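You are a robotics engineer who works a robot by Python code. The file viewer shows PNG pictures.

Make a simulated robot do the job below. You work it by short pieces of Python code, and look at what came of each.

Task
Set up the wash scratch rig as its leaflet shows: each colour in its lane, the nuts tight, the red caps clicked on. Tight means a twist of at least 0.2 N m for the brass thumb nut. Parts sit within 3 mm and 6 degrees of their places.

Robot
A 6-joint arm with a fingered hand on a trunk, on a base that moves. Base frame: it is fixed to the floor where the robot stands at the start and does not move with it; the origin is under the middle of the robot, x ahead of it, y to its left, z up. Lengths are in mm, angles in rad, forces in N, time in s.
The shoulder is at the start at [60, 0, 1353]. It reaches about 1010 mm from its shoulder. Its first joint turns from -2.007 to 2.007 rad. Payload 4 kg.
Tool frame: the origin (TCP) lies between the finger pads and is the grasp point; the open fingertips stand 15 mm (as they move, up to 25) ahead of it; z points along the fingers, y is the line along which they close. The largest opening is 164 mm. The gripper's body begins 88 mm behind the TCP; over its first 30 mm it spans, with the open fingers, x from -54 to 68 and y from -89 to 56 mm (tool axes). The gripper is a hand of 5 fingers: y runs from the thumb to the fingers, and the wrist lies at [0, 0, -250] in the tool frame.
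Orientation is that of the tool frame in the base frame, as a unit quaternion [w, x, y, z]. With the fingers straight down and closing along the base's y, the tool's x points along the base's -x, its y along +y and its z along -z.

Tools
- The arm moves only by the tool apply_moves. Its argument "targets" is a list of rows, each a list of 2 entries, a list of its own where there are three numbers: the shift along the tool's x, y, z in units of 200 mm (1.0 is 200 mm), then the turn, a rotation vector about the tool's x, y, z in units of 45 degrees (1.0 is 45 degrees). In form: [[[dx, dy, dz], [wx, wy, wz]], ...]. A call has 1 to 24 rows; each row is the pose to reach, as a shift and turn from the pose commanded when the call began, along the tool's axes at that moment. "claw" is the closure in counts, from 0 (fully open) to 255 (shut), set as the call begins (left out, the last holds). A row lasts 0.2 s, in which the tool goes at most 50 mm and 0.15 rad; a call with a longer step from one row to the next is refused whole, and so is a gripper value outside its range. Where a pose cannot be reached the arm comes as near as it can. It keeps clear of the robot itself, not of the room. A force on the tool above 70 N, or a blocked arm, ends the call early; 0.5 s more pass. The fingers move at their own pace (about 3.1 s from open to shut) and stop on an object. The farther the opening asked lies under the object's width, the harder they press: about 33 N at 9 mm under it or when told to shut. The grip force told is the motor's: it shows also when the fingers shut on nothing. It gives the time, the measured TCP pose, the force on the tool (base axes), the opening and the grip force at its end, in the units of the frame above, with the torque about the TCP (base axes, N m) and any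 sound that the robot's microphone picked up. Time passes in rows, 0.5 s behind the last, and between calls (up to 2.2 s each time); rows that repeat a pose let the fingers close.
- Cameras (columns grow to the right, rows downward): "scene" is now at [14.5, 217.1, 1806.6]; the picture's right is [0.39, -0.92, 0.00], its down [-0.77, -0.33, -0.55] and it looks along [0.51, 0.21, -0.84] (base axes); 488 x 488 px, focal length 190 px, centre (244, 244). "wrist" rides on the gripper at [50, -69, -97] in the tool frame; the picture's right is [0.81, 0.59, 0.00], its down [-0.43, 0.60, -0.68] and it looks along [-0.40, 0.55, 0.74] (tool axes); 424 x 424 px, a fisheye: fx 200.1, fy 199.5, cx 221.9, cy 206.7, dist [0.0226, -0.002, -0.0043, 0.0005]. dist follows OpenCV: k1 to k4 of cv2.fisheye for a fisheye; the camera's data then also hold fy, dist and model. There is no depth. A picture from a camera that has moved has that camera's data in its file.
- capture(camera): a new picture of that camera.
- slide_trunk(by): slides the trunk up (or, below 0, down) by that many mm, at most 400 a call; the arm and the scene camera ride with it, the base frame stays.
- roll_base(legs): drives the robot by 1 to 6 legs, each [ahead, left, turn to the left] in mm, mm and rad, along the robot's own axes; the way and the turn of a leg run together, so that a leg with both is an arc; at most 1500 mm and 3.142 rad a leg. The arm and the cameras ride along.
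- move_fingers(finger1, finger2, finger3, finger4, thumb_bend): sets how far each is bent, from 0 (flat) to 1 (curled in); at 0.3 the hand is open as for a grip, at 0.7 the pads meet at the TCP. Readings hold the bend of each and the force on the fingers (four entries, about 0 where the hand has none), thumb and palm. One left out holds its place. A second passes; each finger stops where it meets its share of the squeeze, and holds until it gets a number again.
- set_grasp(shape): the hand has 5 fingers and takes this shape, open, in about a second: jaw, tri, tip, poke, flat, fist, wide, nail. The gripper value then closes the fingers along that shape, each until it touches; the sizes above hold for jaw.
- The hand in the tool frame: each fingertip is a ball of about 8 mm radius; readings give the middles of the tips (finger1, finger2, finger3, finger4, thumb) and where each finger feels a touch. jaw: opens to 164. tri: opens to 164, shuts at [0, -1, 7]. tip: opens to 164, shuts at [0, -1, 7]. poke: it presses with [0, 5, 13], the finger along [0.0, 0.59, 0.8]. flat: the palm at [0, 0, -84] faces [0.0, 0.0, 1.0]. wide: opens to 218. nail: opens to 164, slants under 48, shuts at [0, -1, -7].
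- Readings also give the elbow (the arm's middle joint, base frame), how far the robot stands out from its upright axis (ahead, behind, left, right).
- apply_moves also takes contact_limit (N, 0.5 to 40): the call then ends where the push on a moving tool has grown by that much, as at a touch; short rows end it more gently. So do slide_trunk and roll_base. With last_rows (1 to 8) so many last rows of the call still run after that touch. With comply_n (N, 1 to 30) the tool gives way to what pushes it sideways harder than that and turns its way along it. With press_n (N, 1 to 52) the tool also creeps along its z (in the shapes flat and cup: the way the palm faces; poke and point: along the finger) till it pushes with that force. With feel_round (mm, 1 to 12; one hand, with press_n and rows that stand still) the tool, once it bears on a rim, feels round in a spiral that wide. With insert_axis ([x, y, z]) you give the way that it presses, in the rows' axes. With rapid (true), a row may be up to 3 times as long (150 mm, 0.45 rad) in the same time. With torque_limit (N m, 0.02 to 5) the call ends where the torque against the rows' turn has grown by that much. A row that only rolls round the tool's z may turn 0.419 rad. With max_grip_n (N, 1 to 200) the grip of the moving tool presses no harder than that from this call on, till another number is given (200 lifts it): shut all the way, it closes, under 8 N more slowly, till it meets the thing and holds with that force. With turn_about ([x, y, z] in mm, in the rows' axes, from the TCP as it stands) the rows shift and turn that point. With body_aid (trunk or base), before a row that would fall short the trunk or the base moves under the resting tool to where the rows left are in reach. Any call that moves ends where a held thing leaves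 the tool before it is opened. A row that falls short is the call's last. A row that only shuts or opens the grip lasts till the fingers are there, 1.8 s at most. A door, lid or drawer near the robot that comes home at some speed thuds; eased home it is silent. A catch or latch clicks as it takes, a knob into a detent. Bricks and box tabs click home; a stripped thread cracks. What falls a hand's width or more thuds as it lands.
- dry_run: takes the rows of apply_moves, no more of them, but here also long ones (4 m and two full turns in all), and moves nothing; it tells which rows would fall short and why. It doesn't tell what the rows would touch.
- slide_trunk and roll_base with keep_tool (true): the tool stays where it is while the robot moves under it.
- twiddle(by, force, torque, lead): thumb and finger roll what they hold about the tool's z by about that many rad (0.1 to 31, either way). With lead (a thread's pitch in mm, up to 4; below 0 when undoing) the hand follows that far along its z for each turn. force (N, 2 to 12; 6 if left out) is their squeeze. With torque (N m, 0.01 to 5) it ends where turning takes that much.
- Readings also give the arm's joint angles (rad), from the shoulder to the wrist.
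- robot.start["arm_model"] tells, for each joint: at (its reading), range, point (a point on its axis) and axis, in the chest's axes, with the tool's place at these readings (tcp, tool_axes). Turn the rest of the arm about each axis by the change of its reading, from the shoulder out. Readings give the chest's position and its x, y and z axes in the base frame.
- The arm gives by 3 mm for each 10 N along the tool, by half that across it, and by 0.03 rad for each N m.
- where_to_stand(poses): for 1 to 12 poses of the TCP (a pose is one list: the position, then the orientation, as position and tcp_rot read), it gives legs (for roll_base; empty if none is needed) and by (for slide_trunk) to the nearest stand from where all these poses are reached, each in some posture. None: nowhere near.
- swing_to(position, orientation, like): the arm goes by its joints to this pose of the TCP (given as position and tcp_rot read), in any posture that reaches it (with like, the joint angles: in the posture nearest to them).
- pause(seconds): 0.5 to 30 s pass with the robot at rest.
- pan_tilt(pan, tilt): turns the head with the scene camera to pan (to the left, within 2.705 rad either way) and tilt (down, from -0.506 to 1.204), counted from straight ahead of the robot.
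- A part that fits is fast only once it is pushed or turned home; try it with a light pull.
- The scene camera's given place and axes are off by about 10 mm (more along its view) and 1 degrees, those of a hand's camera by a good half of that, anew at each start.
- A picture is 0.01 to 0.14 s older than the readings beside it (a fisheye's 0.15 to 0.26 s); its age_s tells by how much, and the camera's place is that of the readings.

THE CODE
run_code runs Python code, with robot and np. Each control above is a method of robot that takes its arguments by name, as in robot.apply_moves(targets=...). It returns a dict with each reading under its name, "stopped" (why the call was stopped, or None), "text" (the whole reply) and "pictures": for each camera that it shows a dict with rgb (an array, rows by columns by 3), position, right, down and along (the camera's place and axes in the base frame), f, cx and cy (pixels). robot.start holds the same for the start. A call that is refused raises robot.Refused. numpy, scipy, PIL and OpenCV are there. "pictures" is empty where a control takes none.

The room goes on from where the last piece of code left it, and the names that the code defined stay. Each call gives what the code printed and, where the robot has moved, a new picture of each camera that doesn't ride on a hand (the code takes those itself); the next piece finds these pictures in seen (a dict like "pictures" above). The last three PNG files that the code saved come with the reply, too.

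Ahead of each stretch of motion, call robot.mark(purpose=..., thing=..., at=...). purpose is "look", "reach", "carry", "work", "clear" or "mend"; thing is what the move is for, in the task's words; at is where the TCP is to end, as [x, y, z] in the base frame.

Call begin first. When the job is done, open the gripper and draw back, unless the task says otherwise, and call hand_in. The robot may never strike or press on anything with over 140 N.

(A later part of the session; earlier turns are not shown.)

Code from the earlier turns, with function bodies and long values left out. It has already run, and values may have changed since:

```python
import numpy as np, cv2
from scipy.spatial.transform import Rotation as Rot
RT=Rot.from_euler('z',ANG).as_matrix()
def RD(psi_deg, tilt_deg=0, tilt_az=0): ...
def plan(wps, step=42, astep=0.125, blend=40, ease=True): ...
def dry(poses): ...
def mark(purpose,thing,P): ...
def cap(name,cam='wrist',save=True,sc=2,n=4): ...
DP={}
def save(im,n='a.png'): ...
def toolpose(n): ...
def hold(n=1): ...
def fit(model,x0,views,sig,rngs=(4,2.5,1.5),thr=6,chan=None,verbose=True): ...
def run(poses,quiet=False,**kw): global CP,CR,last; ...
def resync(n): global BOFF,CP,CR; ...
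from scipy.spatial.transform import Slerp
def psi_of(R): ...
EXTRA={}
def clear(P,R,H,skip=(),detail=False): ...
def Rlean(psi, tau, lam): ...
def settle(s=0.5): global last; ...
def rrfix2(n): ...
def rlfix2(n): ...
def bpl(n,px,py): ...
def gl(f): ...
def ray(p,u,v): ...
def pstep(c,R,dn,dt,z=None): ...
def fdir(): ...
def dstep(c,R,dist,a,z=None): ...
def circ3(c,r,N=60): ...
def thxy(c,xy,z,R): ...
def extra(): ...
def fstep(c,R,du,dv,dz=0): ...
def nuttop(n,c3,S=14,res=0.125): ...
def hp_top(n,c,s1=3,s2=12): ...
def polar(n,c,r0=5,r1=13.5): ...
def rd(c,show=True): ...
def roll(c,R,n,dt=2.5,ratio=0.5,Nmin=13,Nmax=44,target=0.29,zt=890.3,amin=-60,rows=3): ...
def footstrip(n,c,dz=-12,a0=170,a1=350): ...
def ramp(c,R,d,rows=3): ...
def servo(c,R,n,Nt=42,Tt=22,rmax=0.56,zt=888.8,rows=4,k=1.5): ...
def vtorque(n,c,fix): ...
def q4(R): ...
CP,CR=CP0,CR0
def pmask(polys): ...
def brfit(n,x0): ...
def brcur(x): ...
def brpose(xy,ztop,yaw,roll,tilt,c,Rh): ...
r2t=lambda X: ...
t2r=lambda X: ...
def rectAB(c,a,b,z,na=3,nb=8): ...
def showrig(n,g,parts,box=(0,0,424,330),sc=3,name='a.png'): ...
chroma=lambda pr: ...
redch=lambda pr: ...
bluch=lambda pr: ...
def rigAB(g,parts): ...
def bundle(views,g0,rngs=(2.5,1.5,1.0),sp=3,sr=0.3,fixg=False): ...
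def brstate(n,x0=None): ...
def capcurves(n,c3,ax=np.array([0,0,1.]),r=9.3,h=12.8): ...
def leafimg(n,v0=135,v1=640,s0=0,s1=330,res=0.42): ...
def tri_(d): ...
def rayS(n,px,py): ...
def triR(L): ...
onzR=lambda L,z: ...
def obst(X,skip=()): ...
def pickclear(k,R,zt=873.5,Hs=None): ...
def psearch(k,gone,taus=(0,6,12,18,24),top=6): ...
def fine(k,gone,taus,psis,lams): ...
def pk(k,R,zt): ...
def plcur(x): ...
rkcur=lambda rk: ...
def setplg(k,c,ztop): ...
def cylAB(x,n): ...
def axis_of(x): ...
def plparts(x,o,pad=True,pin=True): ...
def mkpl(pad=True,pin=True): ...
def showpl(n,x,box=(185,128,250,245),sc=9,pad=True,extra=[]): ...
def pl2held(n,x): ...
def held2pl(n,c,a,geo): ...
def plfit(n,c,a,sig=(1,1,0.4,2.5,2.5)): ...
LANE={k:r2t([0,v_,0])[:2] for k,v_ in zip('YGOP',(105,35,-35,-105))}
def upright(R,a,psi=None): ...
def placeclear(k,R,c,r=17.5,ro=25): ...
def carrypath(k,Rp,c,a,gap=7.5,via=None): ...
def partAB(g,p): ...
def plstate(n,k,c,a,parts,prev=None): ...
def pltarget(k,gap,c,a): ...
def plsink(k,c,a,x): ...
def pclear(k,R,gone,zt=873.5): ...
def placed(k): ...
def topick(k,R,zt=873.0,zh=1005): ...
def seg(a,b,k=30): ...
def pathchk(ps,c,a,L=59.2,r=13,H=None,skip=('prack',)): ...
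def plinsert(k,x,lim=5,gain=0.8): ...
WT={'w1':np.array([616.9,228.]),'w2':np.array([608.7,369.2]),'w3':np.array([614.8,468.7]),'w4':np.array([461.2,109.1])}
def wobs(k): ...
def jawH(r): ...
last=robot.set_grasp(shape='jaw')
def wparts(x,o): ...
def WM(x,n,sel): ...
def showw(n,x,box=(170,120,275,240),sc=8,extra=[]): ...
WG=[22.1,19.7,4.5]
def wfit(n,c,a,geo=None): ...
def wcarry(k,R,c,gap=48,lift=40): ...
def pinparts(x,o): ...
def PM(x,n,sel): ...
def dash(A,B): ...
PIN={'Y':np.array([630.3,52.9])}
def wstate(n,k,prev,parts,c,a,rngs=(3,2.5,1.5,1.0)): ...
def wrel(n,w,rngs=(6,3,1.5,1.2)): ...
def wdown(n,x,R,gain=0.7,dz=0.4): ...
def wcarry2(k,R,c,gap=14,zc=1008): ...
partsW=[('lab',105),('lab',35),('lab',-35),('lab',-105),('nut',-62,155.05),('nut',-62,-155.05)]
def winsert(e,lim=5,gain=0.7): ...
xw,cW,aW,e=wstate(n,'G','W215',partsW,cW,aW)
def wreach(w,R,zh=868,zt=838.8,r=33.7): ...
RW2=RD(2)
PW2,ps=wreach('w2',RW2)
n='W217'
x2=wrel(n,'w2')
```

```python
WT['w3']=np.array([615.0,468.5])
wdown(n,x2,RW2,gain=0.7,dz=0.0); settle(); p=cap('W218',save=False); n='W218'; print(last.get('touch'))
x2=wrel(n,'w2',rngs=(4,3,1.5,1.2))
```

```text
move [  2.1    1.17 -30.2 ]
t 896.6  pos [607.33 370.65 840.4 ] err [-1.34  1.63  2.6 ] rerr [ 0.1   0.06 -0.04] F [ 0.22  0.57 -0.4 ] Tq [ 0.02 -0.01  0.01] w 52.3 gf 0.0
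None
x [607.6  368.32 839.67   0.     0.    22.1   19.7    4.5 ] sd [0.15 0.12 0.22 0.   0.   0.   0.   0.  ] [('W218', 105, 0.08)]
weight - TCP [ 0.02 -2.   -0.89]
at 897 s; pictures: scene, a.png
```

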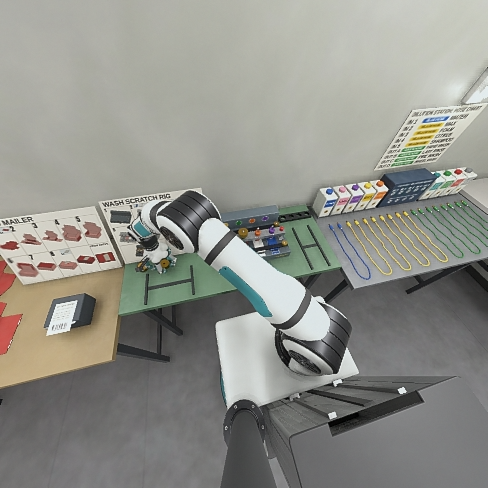

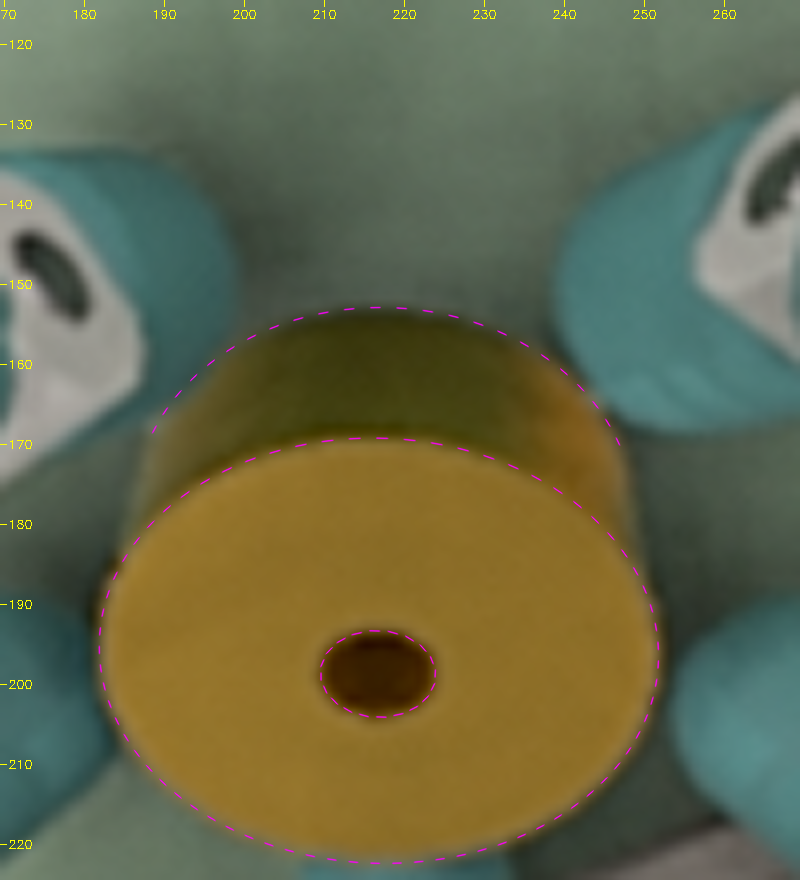

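```python
run([(CP+[0,-0.8,-0.8],CR)]*3,claw=255,max_grip_n=22)
print(last['finger forces'],last['gripper_width']); assert 35<last['gripper_width']<45
p=cap('W219',save=False); n='W219'; DP[n]=np.zeros(6); R=toolpose(n)[1]
xw,cW,aW=wfit(n,np.array([0,0.5,0.]),R.T@np.array([0,0,1.])); print(cW,aW,np.degrees(np.arccos(-aW[2])))
save(showw(n,xw,box=(175,140,265,230),sc=7),'a.png'); EXTRA.pop('w2')
def wcarry3(k,R,c,gap=14,zc=1008):
    Ph=np.r_[LANE[k],958.2+gap+19.7]-R@c; d=Ph[:2]-CP[:2]; d/=np.linalg.norm(d); S=Slerp([0,1],Rot.from_matrix([CR,R]))
    return plan([(CP+[-3,0,60],CR),(np.r_[CP[:2]+(170-CP[1])/d[1]*d+[-4,0],zc],S(0.4).as_matrix()),(np.r_[Ph[:2]-25*d,zc],R),(Ph,R)],step=42,blend=45),Ph
ROw=upright(CR,aW,14); ps,Ph=wcarry3('O',ROw,cW)
pathchk(ps,cW,aW,L=20,r=22.5,H=jawH(27),skip=('table','leaf'))
print(clear(np.r_[LANE['O'],951.5],ROw,jawH(33.7),skip=('plO','bridge'),detail=14))
```

```text
t 898.2  pos [609.28 369.03 839.2 ] err [0.61 0.81 2.2 ] rerr [ 0.1   0.06 -0.04] F [ 1.1  -0.89  0.5 ] Tq [ 0.01 -0.01  0.02] w 40.3 gf 15.2
   ['mean force: [-0.2, -0.6, 0.63]', 'touch: [[19.5, -5.5, 7.0], [12.4, 17.4, 5.6], [-12.9, 17.7, 7.0], [-21.7, -7.1, 7.5], [0.5, -20.7, 5.6]]']
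[3.4, 3.1, 4.0, 3.4, 3.1, 0.0] 40.3
x [608.41 369.12 838.43   0.06  -0.45  22.1   19.7    4.5 ] sd [0.22 0.16 0.32 0.48 0.49 0.   0.   0.  ] [('W219', 91, 0.15)]
[-0.88 -0.47  0.69] [-0.01 -0.   -1.  ] 0.37244318231055196
[608. 368. 854.] (23, 'leaf2', 8) 8
[607. 364. 886.] (35, 'leaf2', 27) 27
[607. 336. 915.] (51, 'leaf2', 41) 41
[609. 300. 935.] (63, 'leaf2', 52) 52
[610. 264. 956.] (72, 'leaf2', 59) 59
[612. 228. 976.] (81, 'leaf2', 66) 66
[614. 191. 995.] (74, 'capL', 74) 74
[ 616.  151. 1006.] (60, 'capL', 62) 62
[ 618.  110. 1008.] (38, 'WY', 43) 43
[ 621.   69. 1008.] (29, 'plY', 36) 36
[ 624.   28. 1008.] (29, 'plY', 36) 36
[ 627.  -13. 1008.] (29, 'plG', 35) 35
[ 629.  -55. 1006.] (27, 'plG', 35) 33
[631. -78. 998.] (21, 'plO', 28) 28
[631. -87. 993.] (21, 'plO', 27) 27
{'plP': (7.8, 'f4M'), 'WG': (8.3, 'f1D')}
at 898 s; pictures: scene, a.png
```

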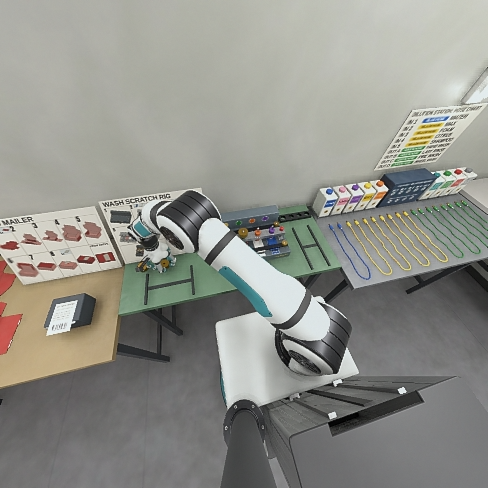

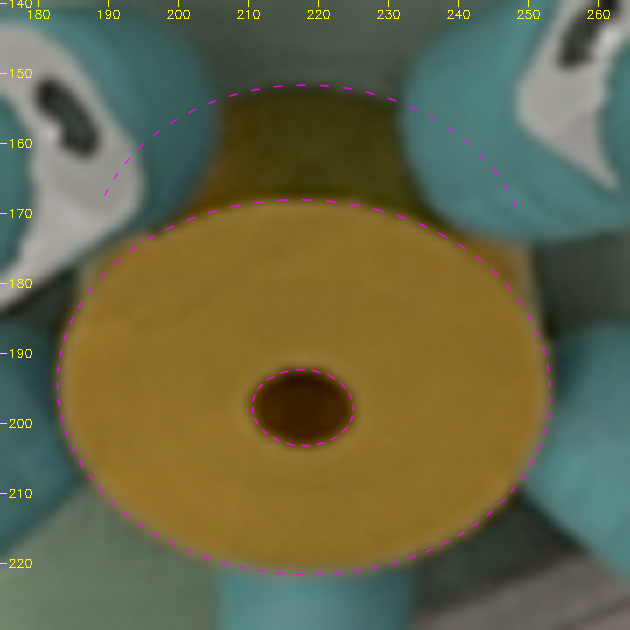

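```python
q=robot.capture(camera='wrist'); print(q.get('finger forces'),q.get('finger_force'))
if q.get('finger forces') is None: settle(); q=last; print(q['finger forces'])
assert min(q['finger forces'][:5])>10
ROw=RD(14); ps,Ph=wcarry3('O',ROw,cW)
mark('carry','brass weight',np.r_[LANE['O'],952])
run(ps); settle(); p=cap('W220'); n='W220'
PIN['O']=LANE['O']+[0.2,0.2]
partsW2=[('lab',105),('lab',35),('lab',-35),('lab',-105),('nut',-62,-155.05)]
xw,cW,aW,e=wstate(n,'O',None,partsW2,cW,aW,rngs=(4,2.5,1.5,1.0))
```

```text
None None
[18.0, 19.6, 19.6, 19.5, 19.0, 0.1]
t 902.3  pos [630.82 -85.57 992.3 ] err [-0.24  1.01 -0.29] rerr [ 0.37  0.27 -0.19] F [ 0.77  0.12 -2.4 ] Tq [ 0.02 -0.   -0.02] w 40.1 gf 21.6
   ['touch: [[19.9, -7.2, 4.4], [12.8, 17.0, 6.6], [-13.0, 18.2, 5.9], [-22.0, -7.1, 5.8], [0.1, -20.5, 4.5]]']
W220 49 0.02 TCP [631.49 -86.75 992.64] rot [ 0.18  0.2  -0.18] dp [ 0.55 -1.24 -0.71 -0.22 -0.2  -0.07] sd [0.6  0.61 0.58 0.42 0.48 0.14]
x [632.13 -87.61 992.83   1.25  -0.32  22.1   19.7    4.5 ] sd [0.24 0.12 0.32 0.4  0.47 0.   0.   0.  ] [('W220', 98, 0.09)]
c [-0.99  0.41 -0.2 ] hole bottom - pin tip [ 0.69 -0.16 14.94]
at 903 s; pictures: scene, W220.png, a.png
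```

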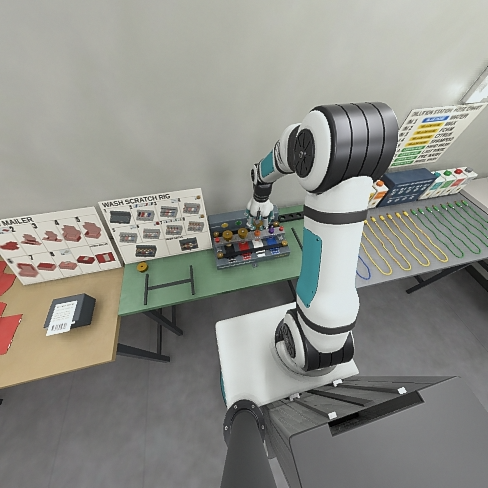

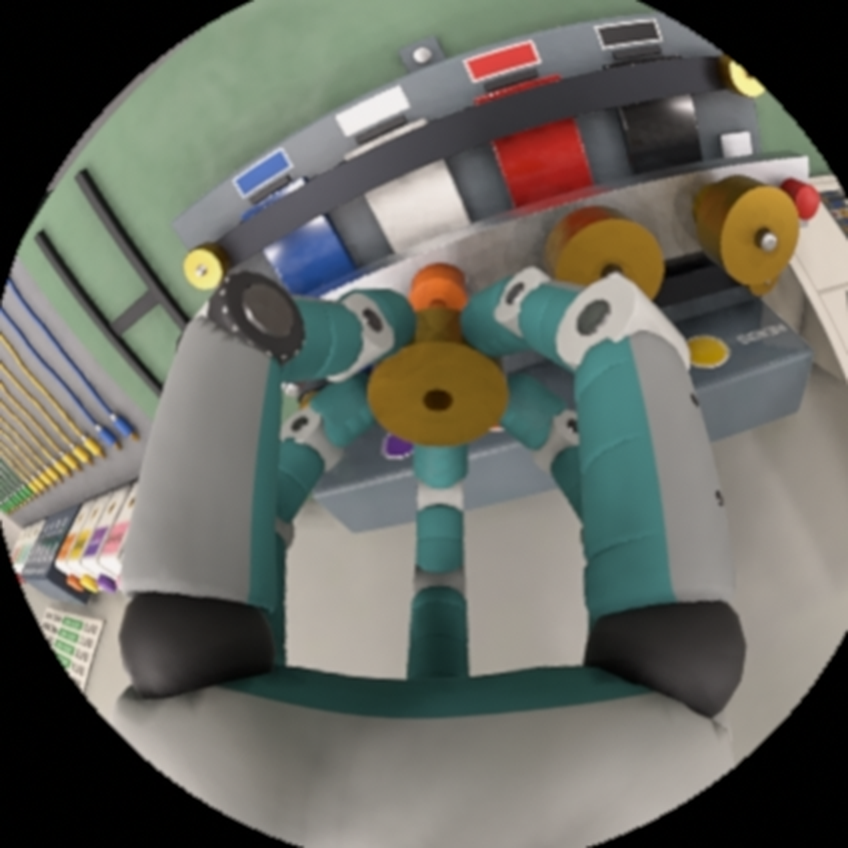

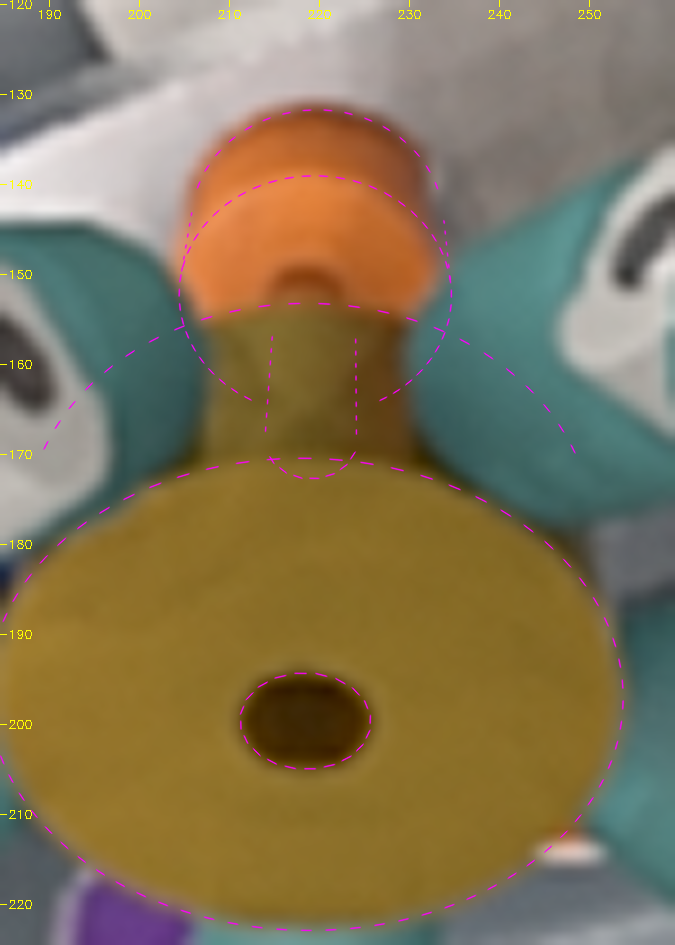

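```python
resync(n); winsert(np.array([1.2,0.4,e[2]]),gain=0.55)
settle(); p=cap('W221'); n='W221'
xw,cW,aW,e=wstate(n,'O','W220',partsW2,cW,aW); print(RT.T@np.array(last['ft_force']),last.get('touch'))
```

```text
resync [631.49 -86.75 992.64] BOFF [-0.58  1.34 -0.24]
t 905.8  pos [629.52 -86.2  952.  ] err [-1.32  0.77  1.5 ] rerr [ 0.19  0.07 -0.01] F [-0.56 -0.36 -2.4 ] Tq [-0.01 -0.02  0.01] w 40.2 gf 22.0
   ['touch: [[19.7, -5.7, 4.6], [12.8, 16.8, 6.2], [-12.9, 18.7, 5.5], [-22.0, -5.8, 5.9], [-0.1, -20.8, 5.3]]']
depth 27.200000000000045
W221 42 0.02 TCP [630.31 -87.94 951.92] rot [-0.04 -0.04  0.06] dp [ 0.36 -1.31  0.09 -0.16 -0.    0.  ] sd [0.46 0.47 0.55 0.4  0.51 0.14]
x [630.89 -88.72 952.26   0.86  -0.51  22.1   19.7    4.5 ] sd [0.24 0.13 0.33 0.43 0.5  0.   0.   0.  ] [('W221', 92, 0.19)]
c [-0.89  0.38 -0.34] hole bottom - pin tip [ -0.41  -1.19 -25.64]
[-0.48  0.17 -1.9 ] [[19.7, -5.2, 4.8], [13.4, 16.4, 5.6], [-13.6, 18.0, 5.6], [-22.4, -6.0, 5.5], [0.0, -20.5, 5.1]]
at 906 s; pictures: scene, W221.png, a.png
```

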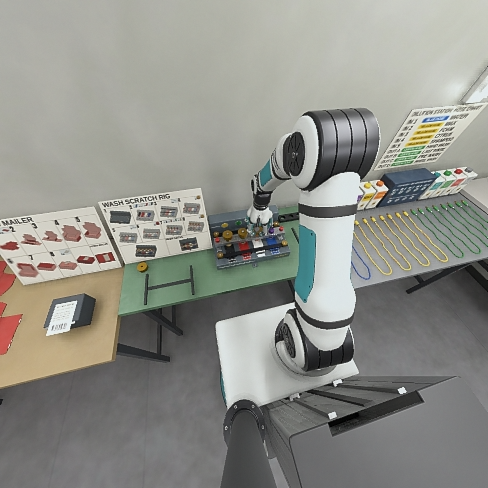

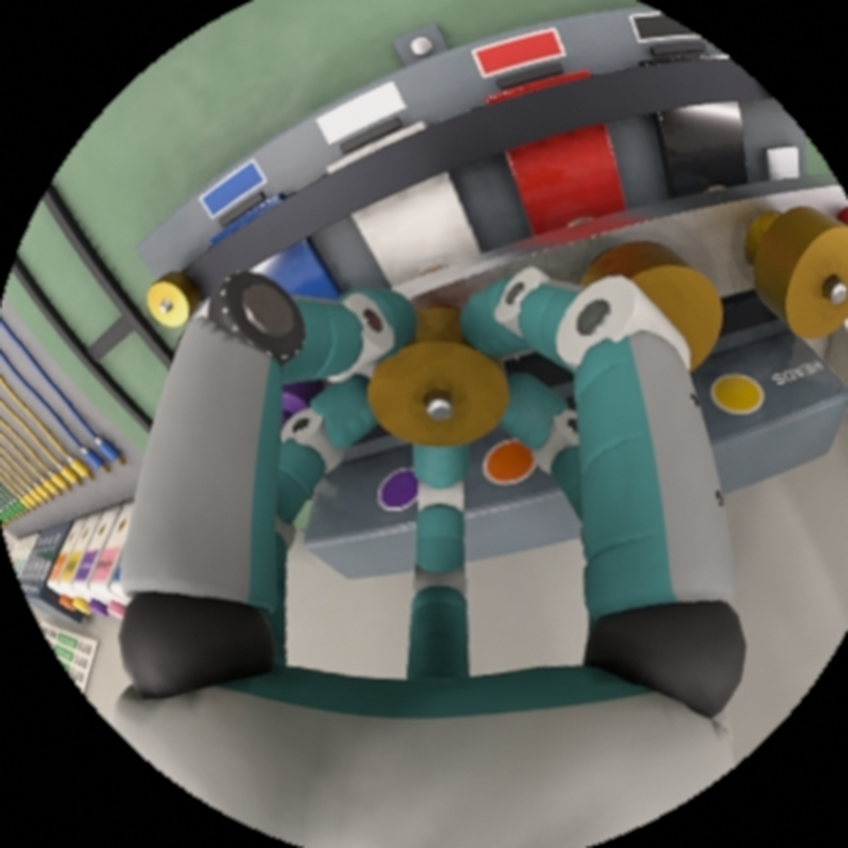

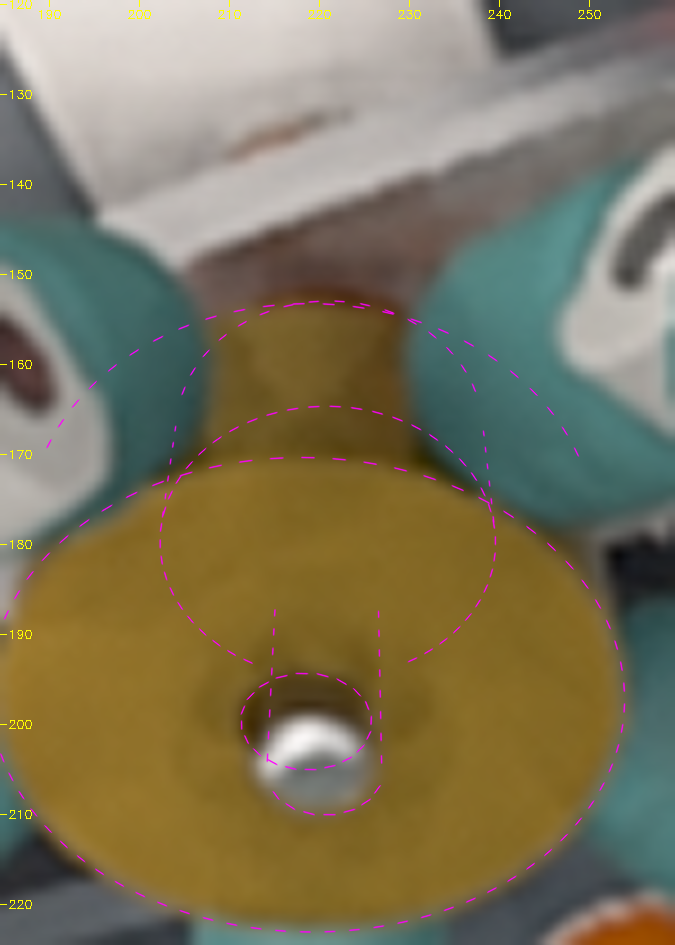

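```python
EXTRA['WO']=wobs('O')
RW3=Rlean(0,3,180); PW3,ps=wreach('w3',RW3); dry(ps)
```

```text
[631. -87. 967.] 14 {'plP': (10.7, 'f4M'), 'WG': (10.7, 'f1D'), 'WO': (2.3, 'f4D')} {'plP': (15.1, 'f4M'), 'WG': (14.5, 'f1D'), 'WO': (4.9, 'f4D')}
[630. -74. 994.] 14 {'WO': (13.9, 'f4D')} {}
[ 629.  -35. 1000.] 13 {} {}
[628.   5. 999.] 11 {} {}
[627.  45. 999.] 10 {} {}
[626.  85. 999.] 9 {} {}
[625. 125. 998.] 7 {} {}
[623. 165. 997.] 6 {} {}
[622. 205. 991.] 5 {} {}
[620. 244. 981.] 4 {} {}
[618. 282. 972.] 3 {} {}
[616. 321. 963.] 3 {} {}
[614. 360. 953.] 2 {} {}
[612. 399. 944.] 1 {} {}
[610. 437. 932.] 0 {} {}
[611. 461. 901.] 0 {} {}
[613. 466. 878.] 0 {} {}
[613. 468. 868.] 0 {} {'w3': (15.7, 'thD')}
20 {}
10 {}
0 {'table': (3.0, 'thD'), 'leaf2': (7.3, 'f2M')}
every row is in reach
fingertips at the last pose, as now bent (base frame): [[268.0, 731.0, 863.0], [297.0, 738.0, 864.0], [314.0, 713.0, 864.0], [293.0, 687.0, 862.0], [265.0, 701.0, 862.0]]
at 906 s; pictures: scene
```

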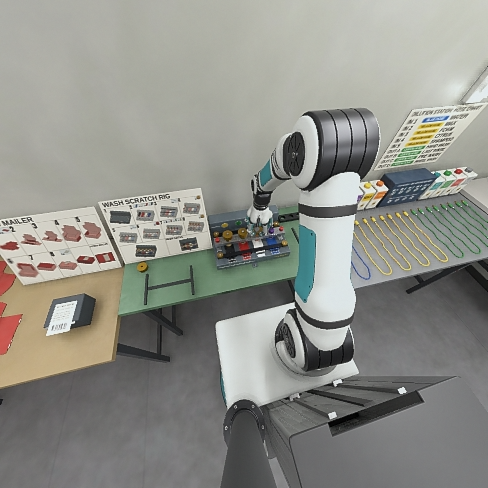

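```python
mark('clear','brass weight',CP+[0,0,30])
run([(CP-[0,0,0.4],CR)]*3,claw=175); assert last['gripper_width']>48
mark('reach','brass weight',PW3)
run(ps); settle(); p=cap('W222'); n='W222'
x3=wrel(n,'w3')
```

```text
t 908.0  pos [630.58 -86.95 950.6 ] err [-0.25  0.02  0.5 ] rerr [ 0.   -0.07 -0.01] F [-0.53  0.08  1.  ] Tq [-0.02  0.01  0.04] w 51.7 gf 0.0
   ['mean force: [0.1, -0.24, 0.33]']
t 912.0  pos [608.92 468.05 867.4 ] err [-4.26  0.55 -0.6 ] rerr [ 0.2   0.34 -0.14] F [ 0.12 -0.19  0.7 ] Tq [0.   0.02 0.  ] w 51.5 gf 0.1
x [614.62 467.28 838.62   0.     0.    22.1   19.7    4.5 ] sd [0.2  0.16 0.33 0.   0.   0.   0.   0.  ] [('W222', 89, 0.08)]
weight - TCP [  5.76  -0.66 -29.35]
at 913 s; pictures: scene, W222.png, a.png
```

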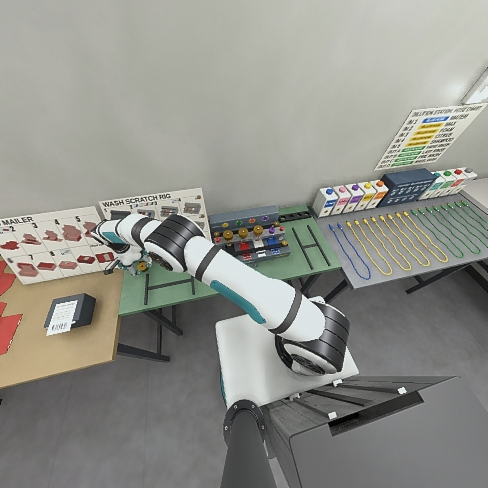

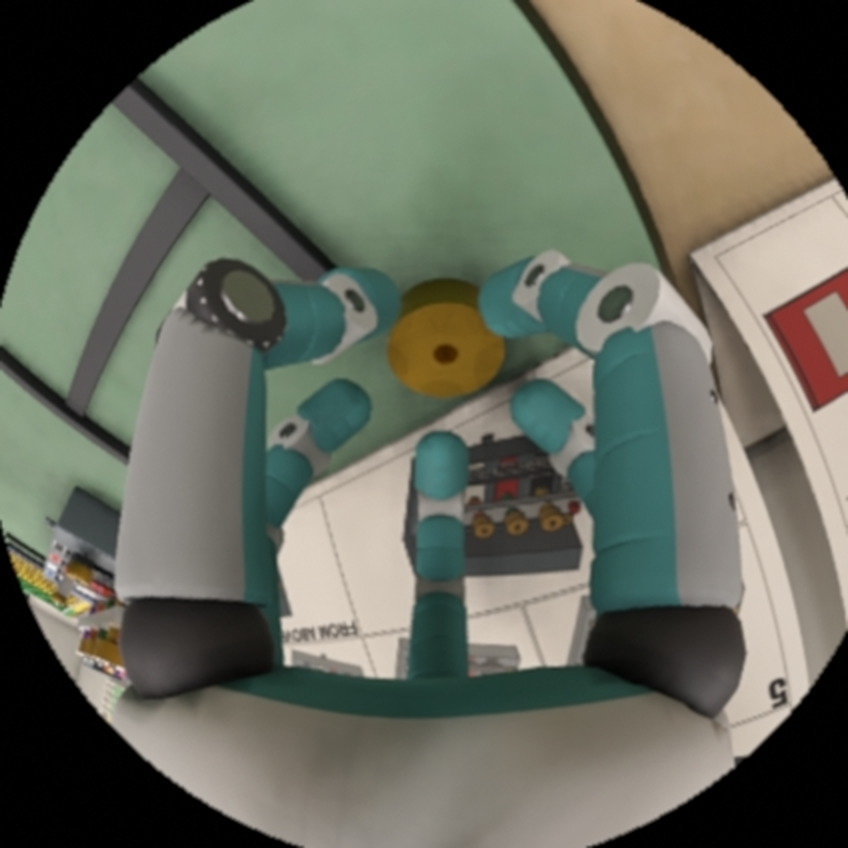

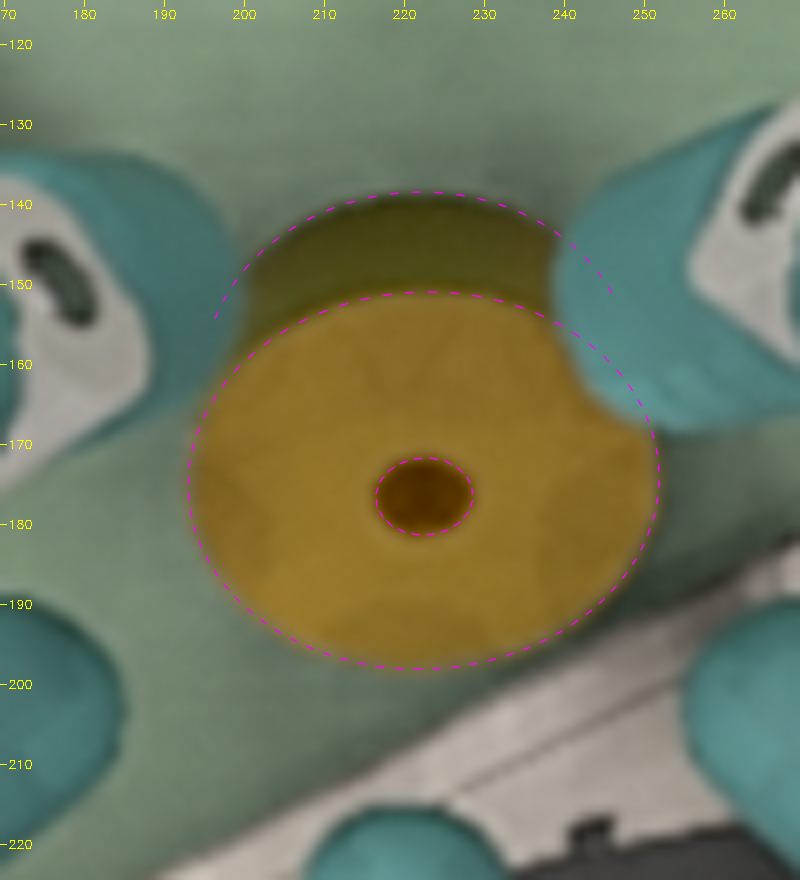

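```python
wdown(n,x3,RW3,gain=0.5,dz=0.2); settle(); p=cap('W223',save=False); n='W223'; print(last.get('touch'))
x3=wrel(n,'w3',rngs=(4,3,1.5,1.2))
```

```text
move [  5.44  -0.66 -29.55]
t 914.2  pos [614.74 469.25 838.8 ] err [-1.15  2.08  0.35] rerr [ 0.26  0.24 -0.14] F [-0.31 -0.52 -0.1 ] Tq [ 0.01  0.01 -0.02] w 51.5 gf 0.1
None
x [615.54 468.12 838.89   0.     0.    22.1   19.7    4.5 ] sd [0.16 0.13 0.22 0.   0.   0.   0.   0.  ] [('W223', 103, 0.08)]
weight - TCP [ 0.82 -0.74 -0.25]
at 915 s; pictures: scene, a.png
```

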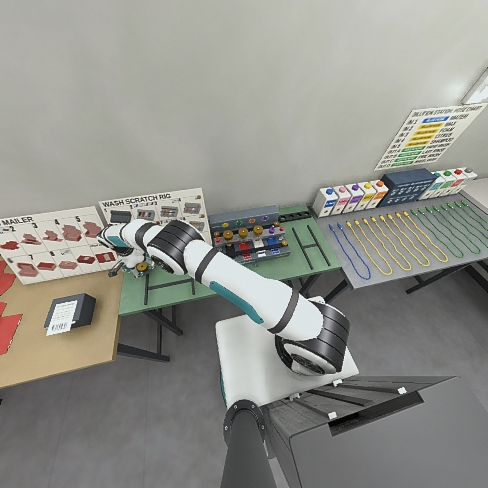

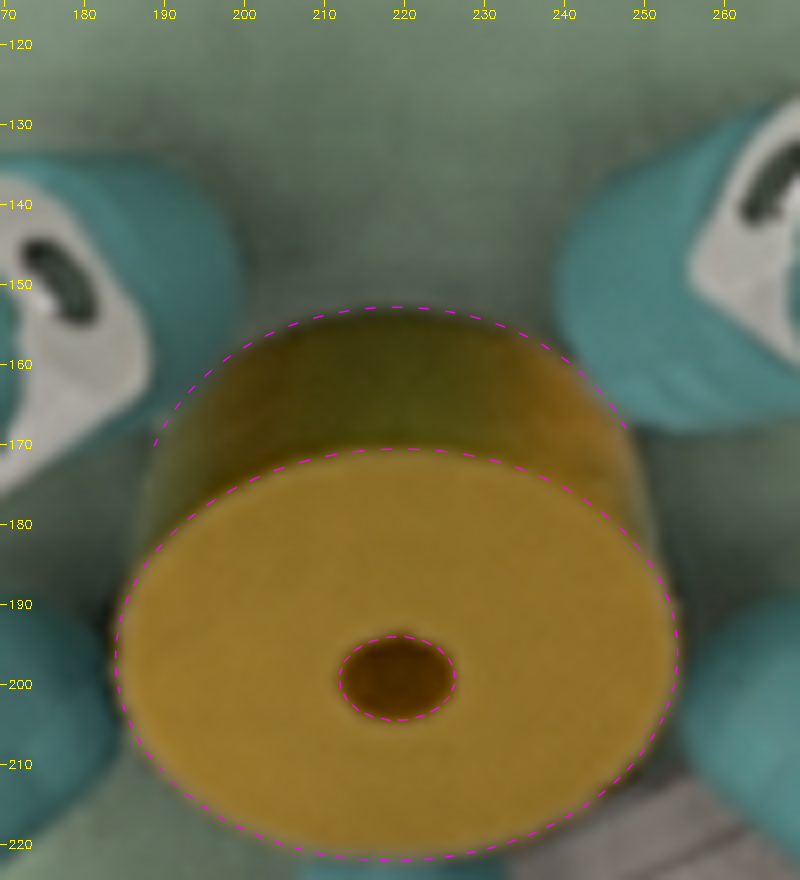

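```python
run(hold(3),claw=255,max_grip_n=22)
print(last['finger forces'],last['gripper_width']); assert 35<last['gripper_width']<45
p=cap('W224',save=False); n='W224'; DP[n]=np.zeros(6); R=toolpose(n)[1]
xw,cW,aW=wfit(n,np.array([0,0.5,0.]),R.T@np.array([0,0,1.])); print(cW,aW,np.degrees(np.arccos(-aW[2])))
save(showw(n,xw,box=(175,140,265,230),sc=7),'a.png'); EXTRA.pop('w3')
RPw=upright(CR,aW,16); ps,Ph=wcarry3('P',RPw,cW)
pathchk(ps,cW,aW,L=20,r=22.5,H=jawH(27),skip=('table','leaf'))
print(clear(np.r_[LANE['P'],951.5],RPw,jawH(33.7),skip=('plP','bridge'),detail=14))
```

```text
t 916.9  pos [611.95 469.04 838.9 ] err [-3.95  1.88  0.45] rerr [ 0.2   0.34 -0.14] F [ 0.1   0.17 -1.2 ] Tq [-0.01 -0.    0.01] w 39.4 gf 21.6
   ['mean force: [0.05, -0.14, 0.0]', 'touch: [[18.0, -7.0, 5.7], [13.0, 17.7, 5.1], [-12.7, 18.5, 5.8], [-20.4, -5.8, 6.0], [-0.8, -21.4, 6.1]]']
[19.2, 18.6, 19.4, 19.7, 19.6, 0.1] 39.4
x [614.26 468.15 840.2    0.04  -0.52  22.1   19.7    4.5 ] sd [0.23 0.18 0.31 0.41 0.42 0.   0.   0.  ] [('W224', 97, 0.17)]
[-0.72  1.6  -1.02] [-0.01  0.05 -1.  ] 2.7687216473122014
[615. 467. 855.] (16, 'leaf2', 8) 8
[614. 463. 887.] (28, 'leaf2', 23) 23
[614. 431. 912.] (44, 'leaf2', 37) 37
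[614. 392. 926.] (54, 'leaf2', 46) 46
[615. 354. 940.] (61, 'leaf2', 51) 51
[616. 316. 954.] (67, 'leaf2', 57) 57
[616. 277. 969.] (74, 'leaf2', 62) 62
[617. 239. 983.] (80, 'leaf2', 67) 67
[618. 200. 997.] (82, 'capL', 76) 73
[ 619.  160. 1006.] (64, 'capL', 67) 67
[ 620.  119. 1008.] (43, 'WY', 45) 45
[ 622.   78. 1008.] (31, 'plY', 35) 35
[ 623.   37. 1008.] (31, 'plY', 37) 37
[ 625.   -3. 1008.] (31, 'plG', 35) 35
[ 626.  -44. 1008.] (30, 'plG', 37) 37
[ 627.  -85. 1008.] (31, 'plO', 35) 35
[ 629. -126. 1006.] (28, 'plP', 32) 32
[ 629. -149.  997.] (22, 'plP', 26) 26
[ 630. -157.  991.] (21, 'plP', 26) 26
{'post': (13.8, 'f4D'), 'capR': (9.5, 'f4D'), 'WO': (9.8, 'f1D')}
at 917 s; pictures: scene, a.png
```

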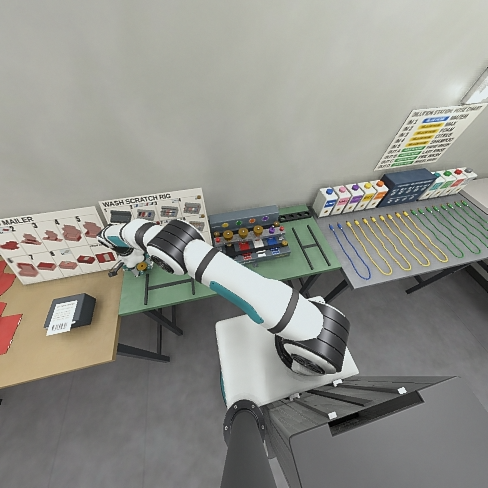

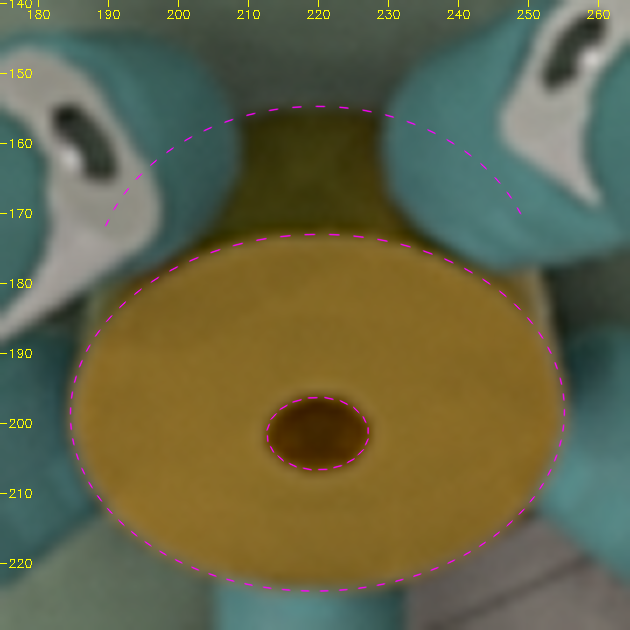

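```python
mark('carry','brass weight',np.r_[LANE['P'],952])
run(ps); settle(); p=cap('W225'); n='W225'
PIN['P']=LANE['P']+[0.2,0.1]
partsW3=[('lab',35),('lab',-35),('lab',-105),('nut',-62,-155.05)]
xw,cW,aW,e=wstate(n,'P',None,partsW3,cW,aW,rngs=(4,2.5,1.5,1.0))
```

```text
t 921.1  pos [ 630.69 -157.57  992.1 ] err [ 1.05 -0.28  1.3 ] rerr [ 0.    0.05 -0.08] F [-0.12  0.19 -3.9 ] Tq [ 0.   -0.01  0.01] w 39.4 gf 22.0
   ['touch: [[19.1, -6.2, 5.8], [12.2, 18.4, 5.0], [-13.1, 18.4, 5.3], [-19.7, -6.6, 5.8], [-1.5, -21.0, 5.4]]']
W225 74 0.12 TCP [ 629.09 -159.19  990.88] rot [ 0.    0.21 -0.07] dp [-0.58 -1.34 -0.53  0.24  0.17  0.  ] sd [0.49 0.48 0.47 0.33 0.43 0.12]
x [ 631.08 -159.21  992.12    0.25   -0.09   22.1    19.7     4.5 ] sd [0.28 0.12 0.32 0.41 0.45 0.   0.   0.  ] [('W225', 96, 0.17)]
c [-0.57  1.96 -1.15] hole bottom - pin tip [-0.54 -1.73 14.22]
at 922 s; pictures: scene, W225.png, a.png
```

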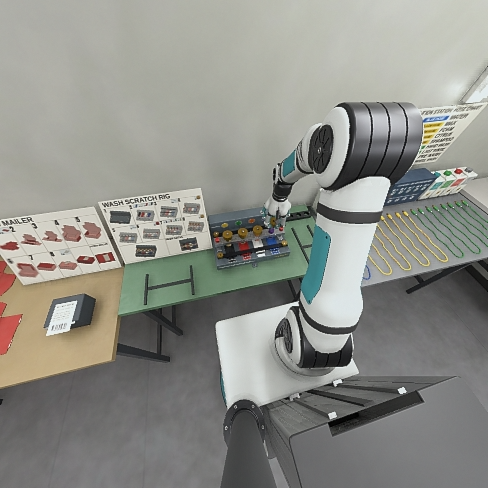

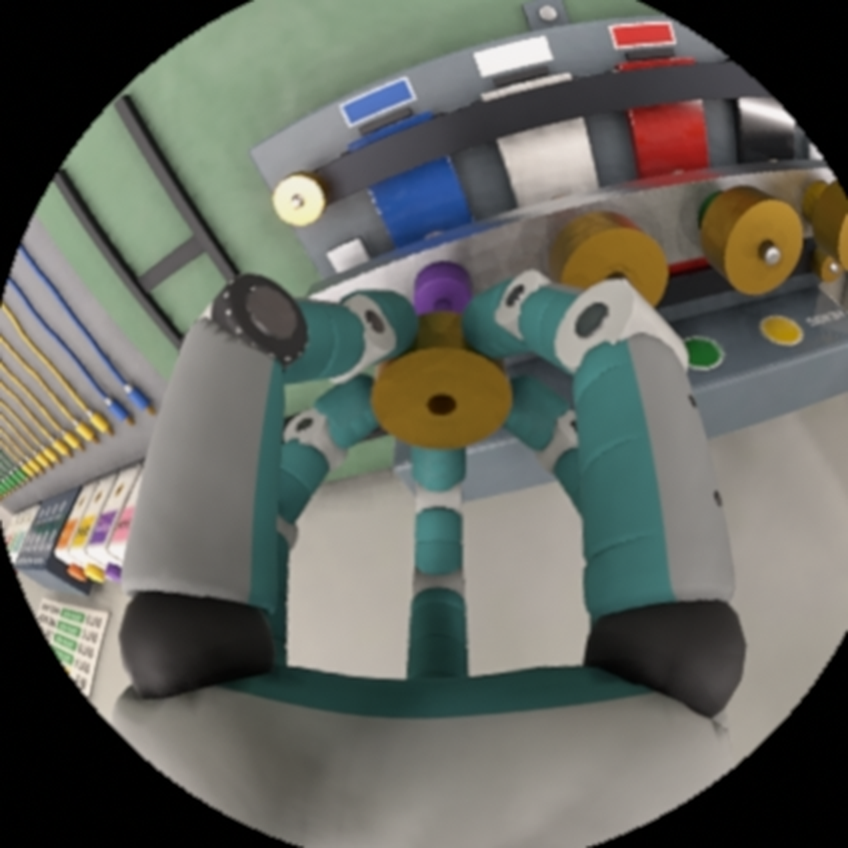

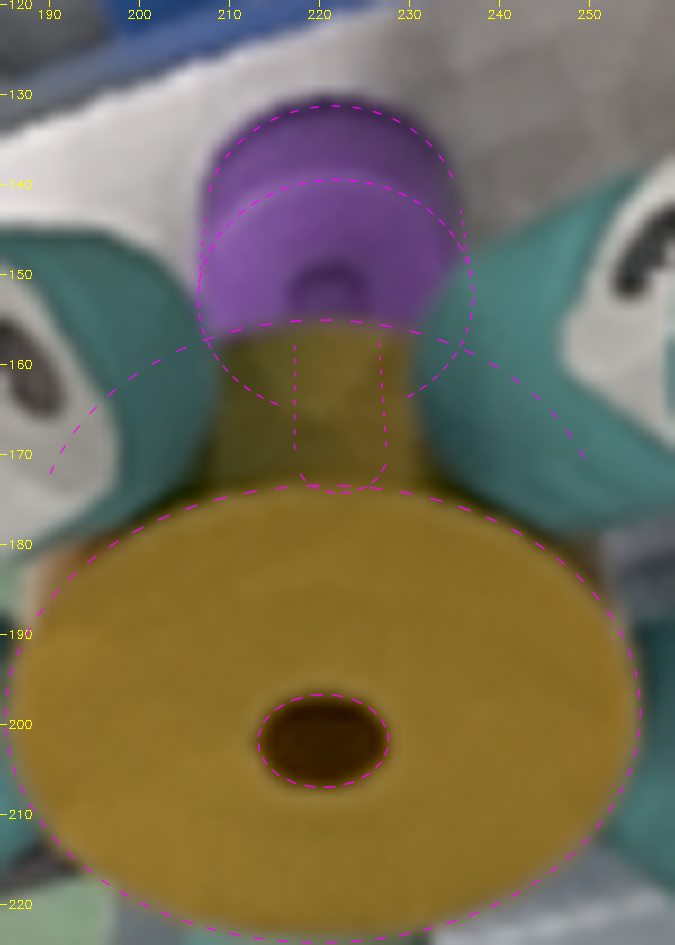

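```python
resync(n); winsert(np.array([0.2,-1.35,e[2]]),gain=0.6)
settle(); p=cap('W226'); n='W226'
xw,cW,aW,e=wstate(n,'P','W225',partsW3,cW,aW); print(RT.T@np.array(last['ft_force']),last.get('touch'))
```

```text
resync [ 629.09 -159.19  990.88] BOFF [ 0.12  1.68 -0.18]
t 925.3  pos [ 629.72 -156.07  950.  ] err [0.75 2.32 0.54] rerr [-0.16 -0.13 -0.02] F [-1.42 -1.02 -1.2 ] Tq [-0.04 -0.01  0.01] w 39.4 gf 22.0
   ['touch: [[19.1, -6.0, 6.5], [12.1, 19.5, 5.5], [-12.6, 19.0, 5.7], [-19.3, -6.0, 5.8], [-1.3, -20.5, 5.6]]']
depth 27.200000000000045
W226 56 0.12 TCP [ 628.51 -157.25  950.53] rot [ 0.03 -0.    0.06] dp [-0.37 -1.45 -0.79  0.27  0.13  0.14] sd [0.32 0.38 0.44 0.36 0.43 0.15]
x [ 630.59 -157.26  951.68   -0.09   -0.13   22.1    19.7     4.5 ] sd [0.28 0.12 0.33 0.41 0.45 0.   0.   0.  ] [('W226', 90, 0.09)]
c [-0.59  2.05 -1.06] hole bottom - pin tip [ -0.91   0.23 -26.22]
[-0.63 -0.09 -1.4 ] [[18.6, -5.4, 5.5], [11.5, 18.2, 5.3], [-13.7, 18.5, 5.1], [-19.9, -6.3, 5.6], [-0.9, -20.2, 5.9]]
at 926 s; pictures: scene, W226.png, a.png
```

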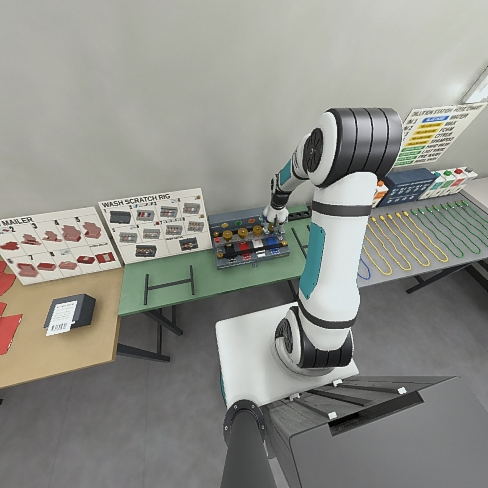

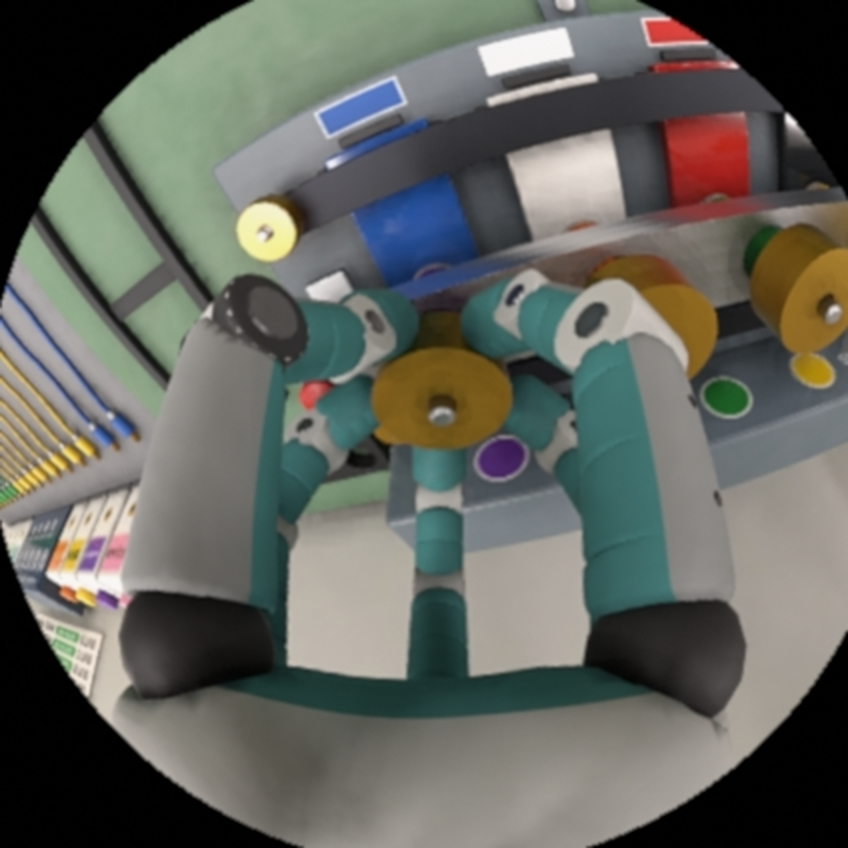

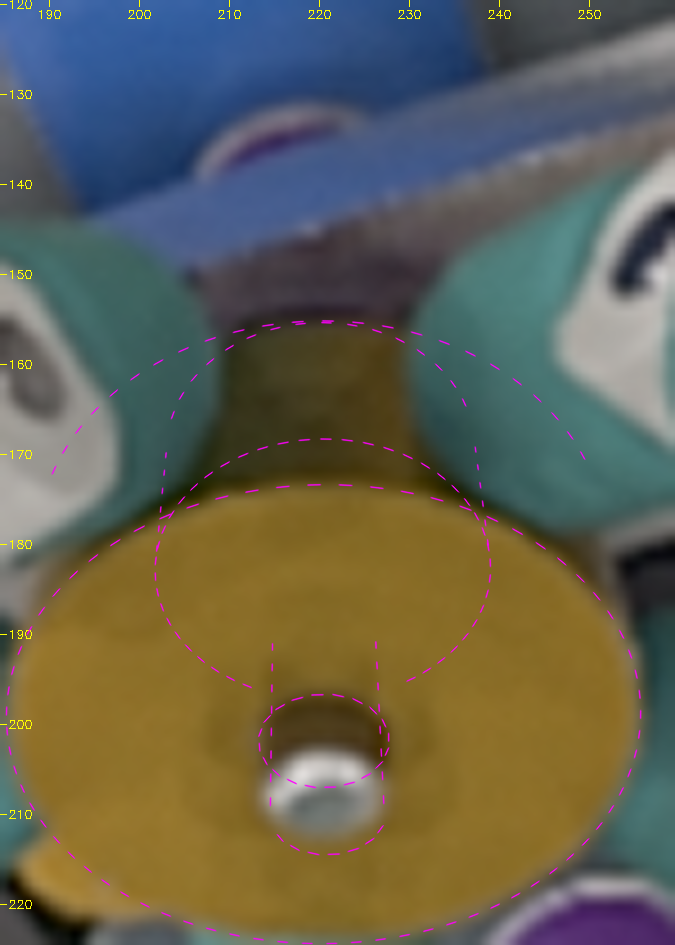

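```python
Pend=np.array([520,-60,1085.])
mark('clear','brass weight',Pend)
run(hold(3),claw=175); assert last['gripper_width']>48
P0=CP.copy(); ps=plan([(P0+[0,0,75],CR),(Pend,CR)],step=36,blend=35)
print([q[0].round() for q in ps])
i=next(j for j,q in enumerate(ps) if q[0][2]>985)+1
run(ps[:i],quiet=True); run(ps[i:],claw=0)
settle(1.0); print(last['gripper_width'],last.get('touch'))
p=cap('W227',n=8); n='W227'
```

```text
t 927.4  pos [ 629.05 -155.44  949.4 ] err [ 0.08  2.95 -0.06] rerr [-0.16 -0.13 -0.02] F [ 0.43 -0.25  0.  ] Tq [ 0.   -0.01  0.04] w 51.2 gf 0.2
   ['mean force: [0.17, 0.04, 0.61]']
[array([ 629., -158.,  962.]), array([ 629., -158.,  988.]), array([ 623., -153., 1019.]), array([ 605., -136., 1038.]), array([ 583., -117., 1050.]), array([ 561.,  -97., 1062.]), array([ 539.,  -77., 1075.]), array([ 526.,  -65., 1082.]), array([ 520.,  -60., 1085.])]
t 930.2  pos [ 519.85  -56.66 1084.8 ] err [-0.15  3.34 -0.2 ] rerr [-0.16 -0.13 -0.02] F [ 0.77  0.12 -0.4 ] Tq [-0.01 -0.   -0.02] w 158.5 gf 0.1
163.8 None
at 931 s; pictures: scene, W227.png
```

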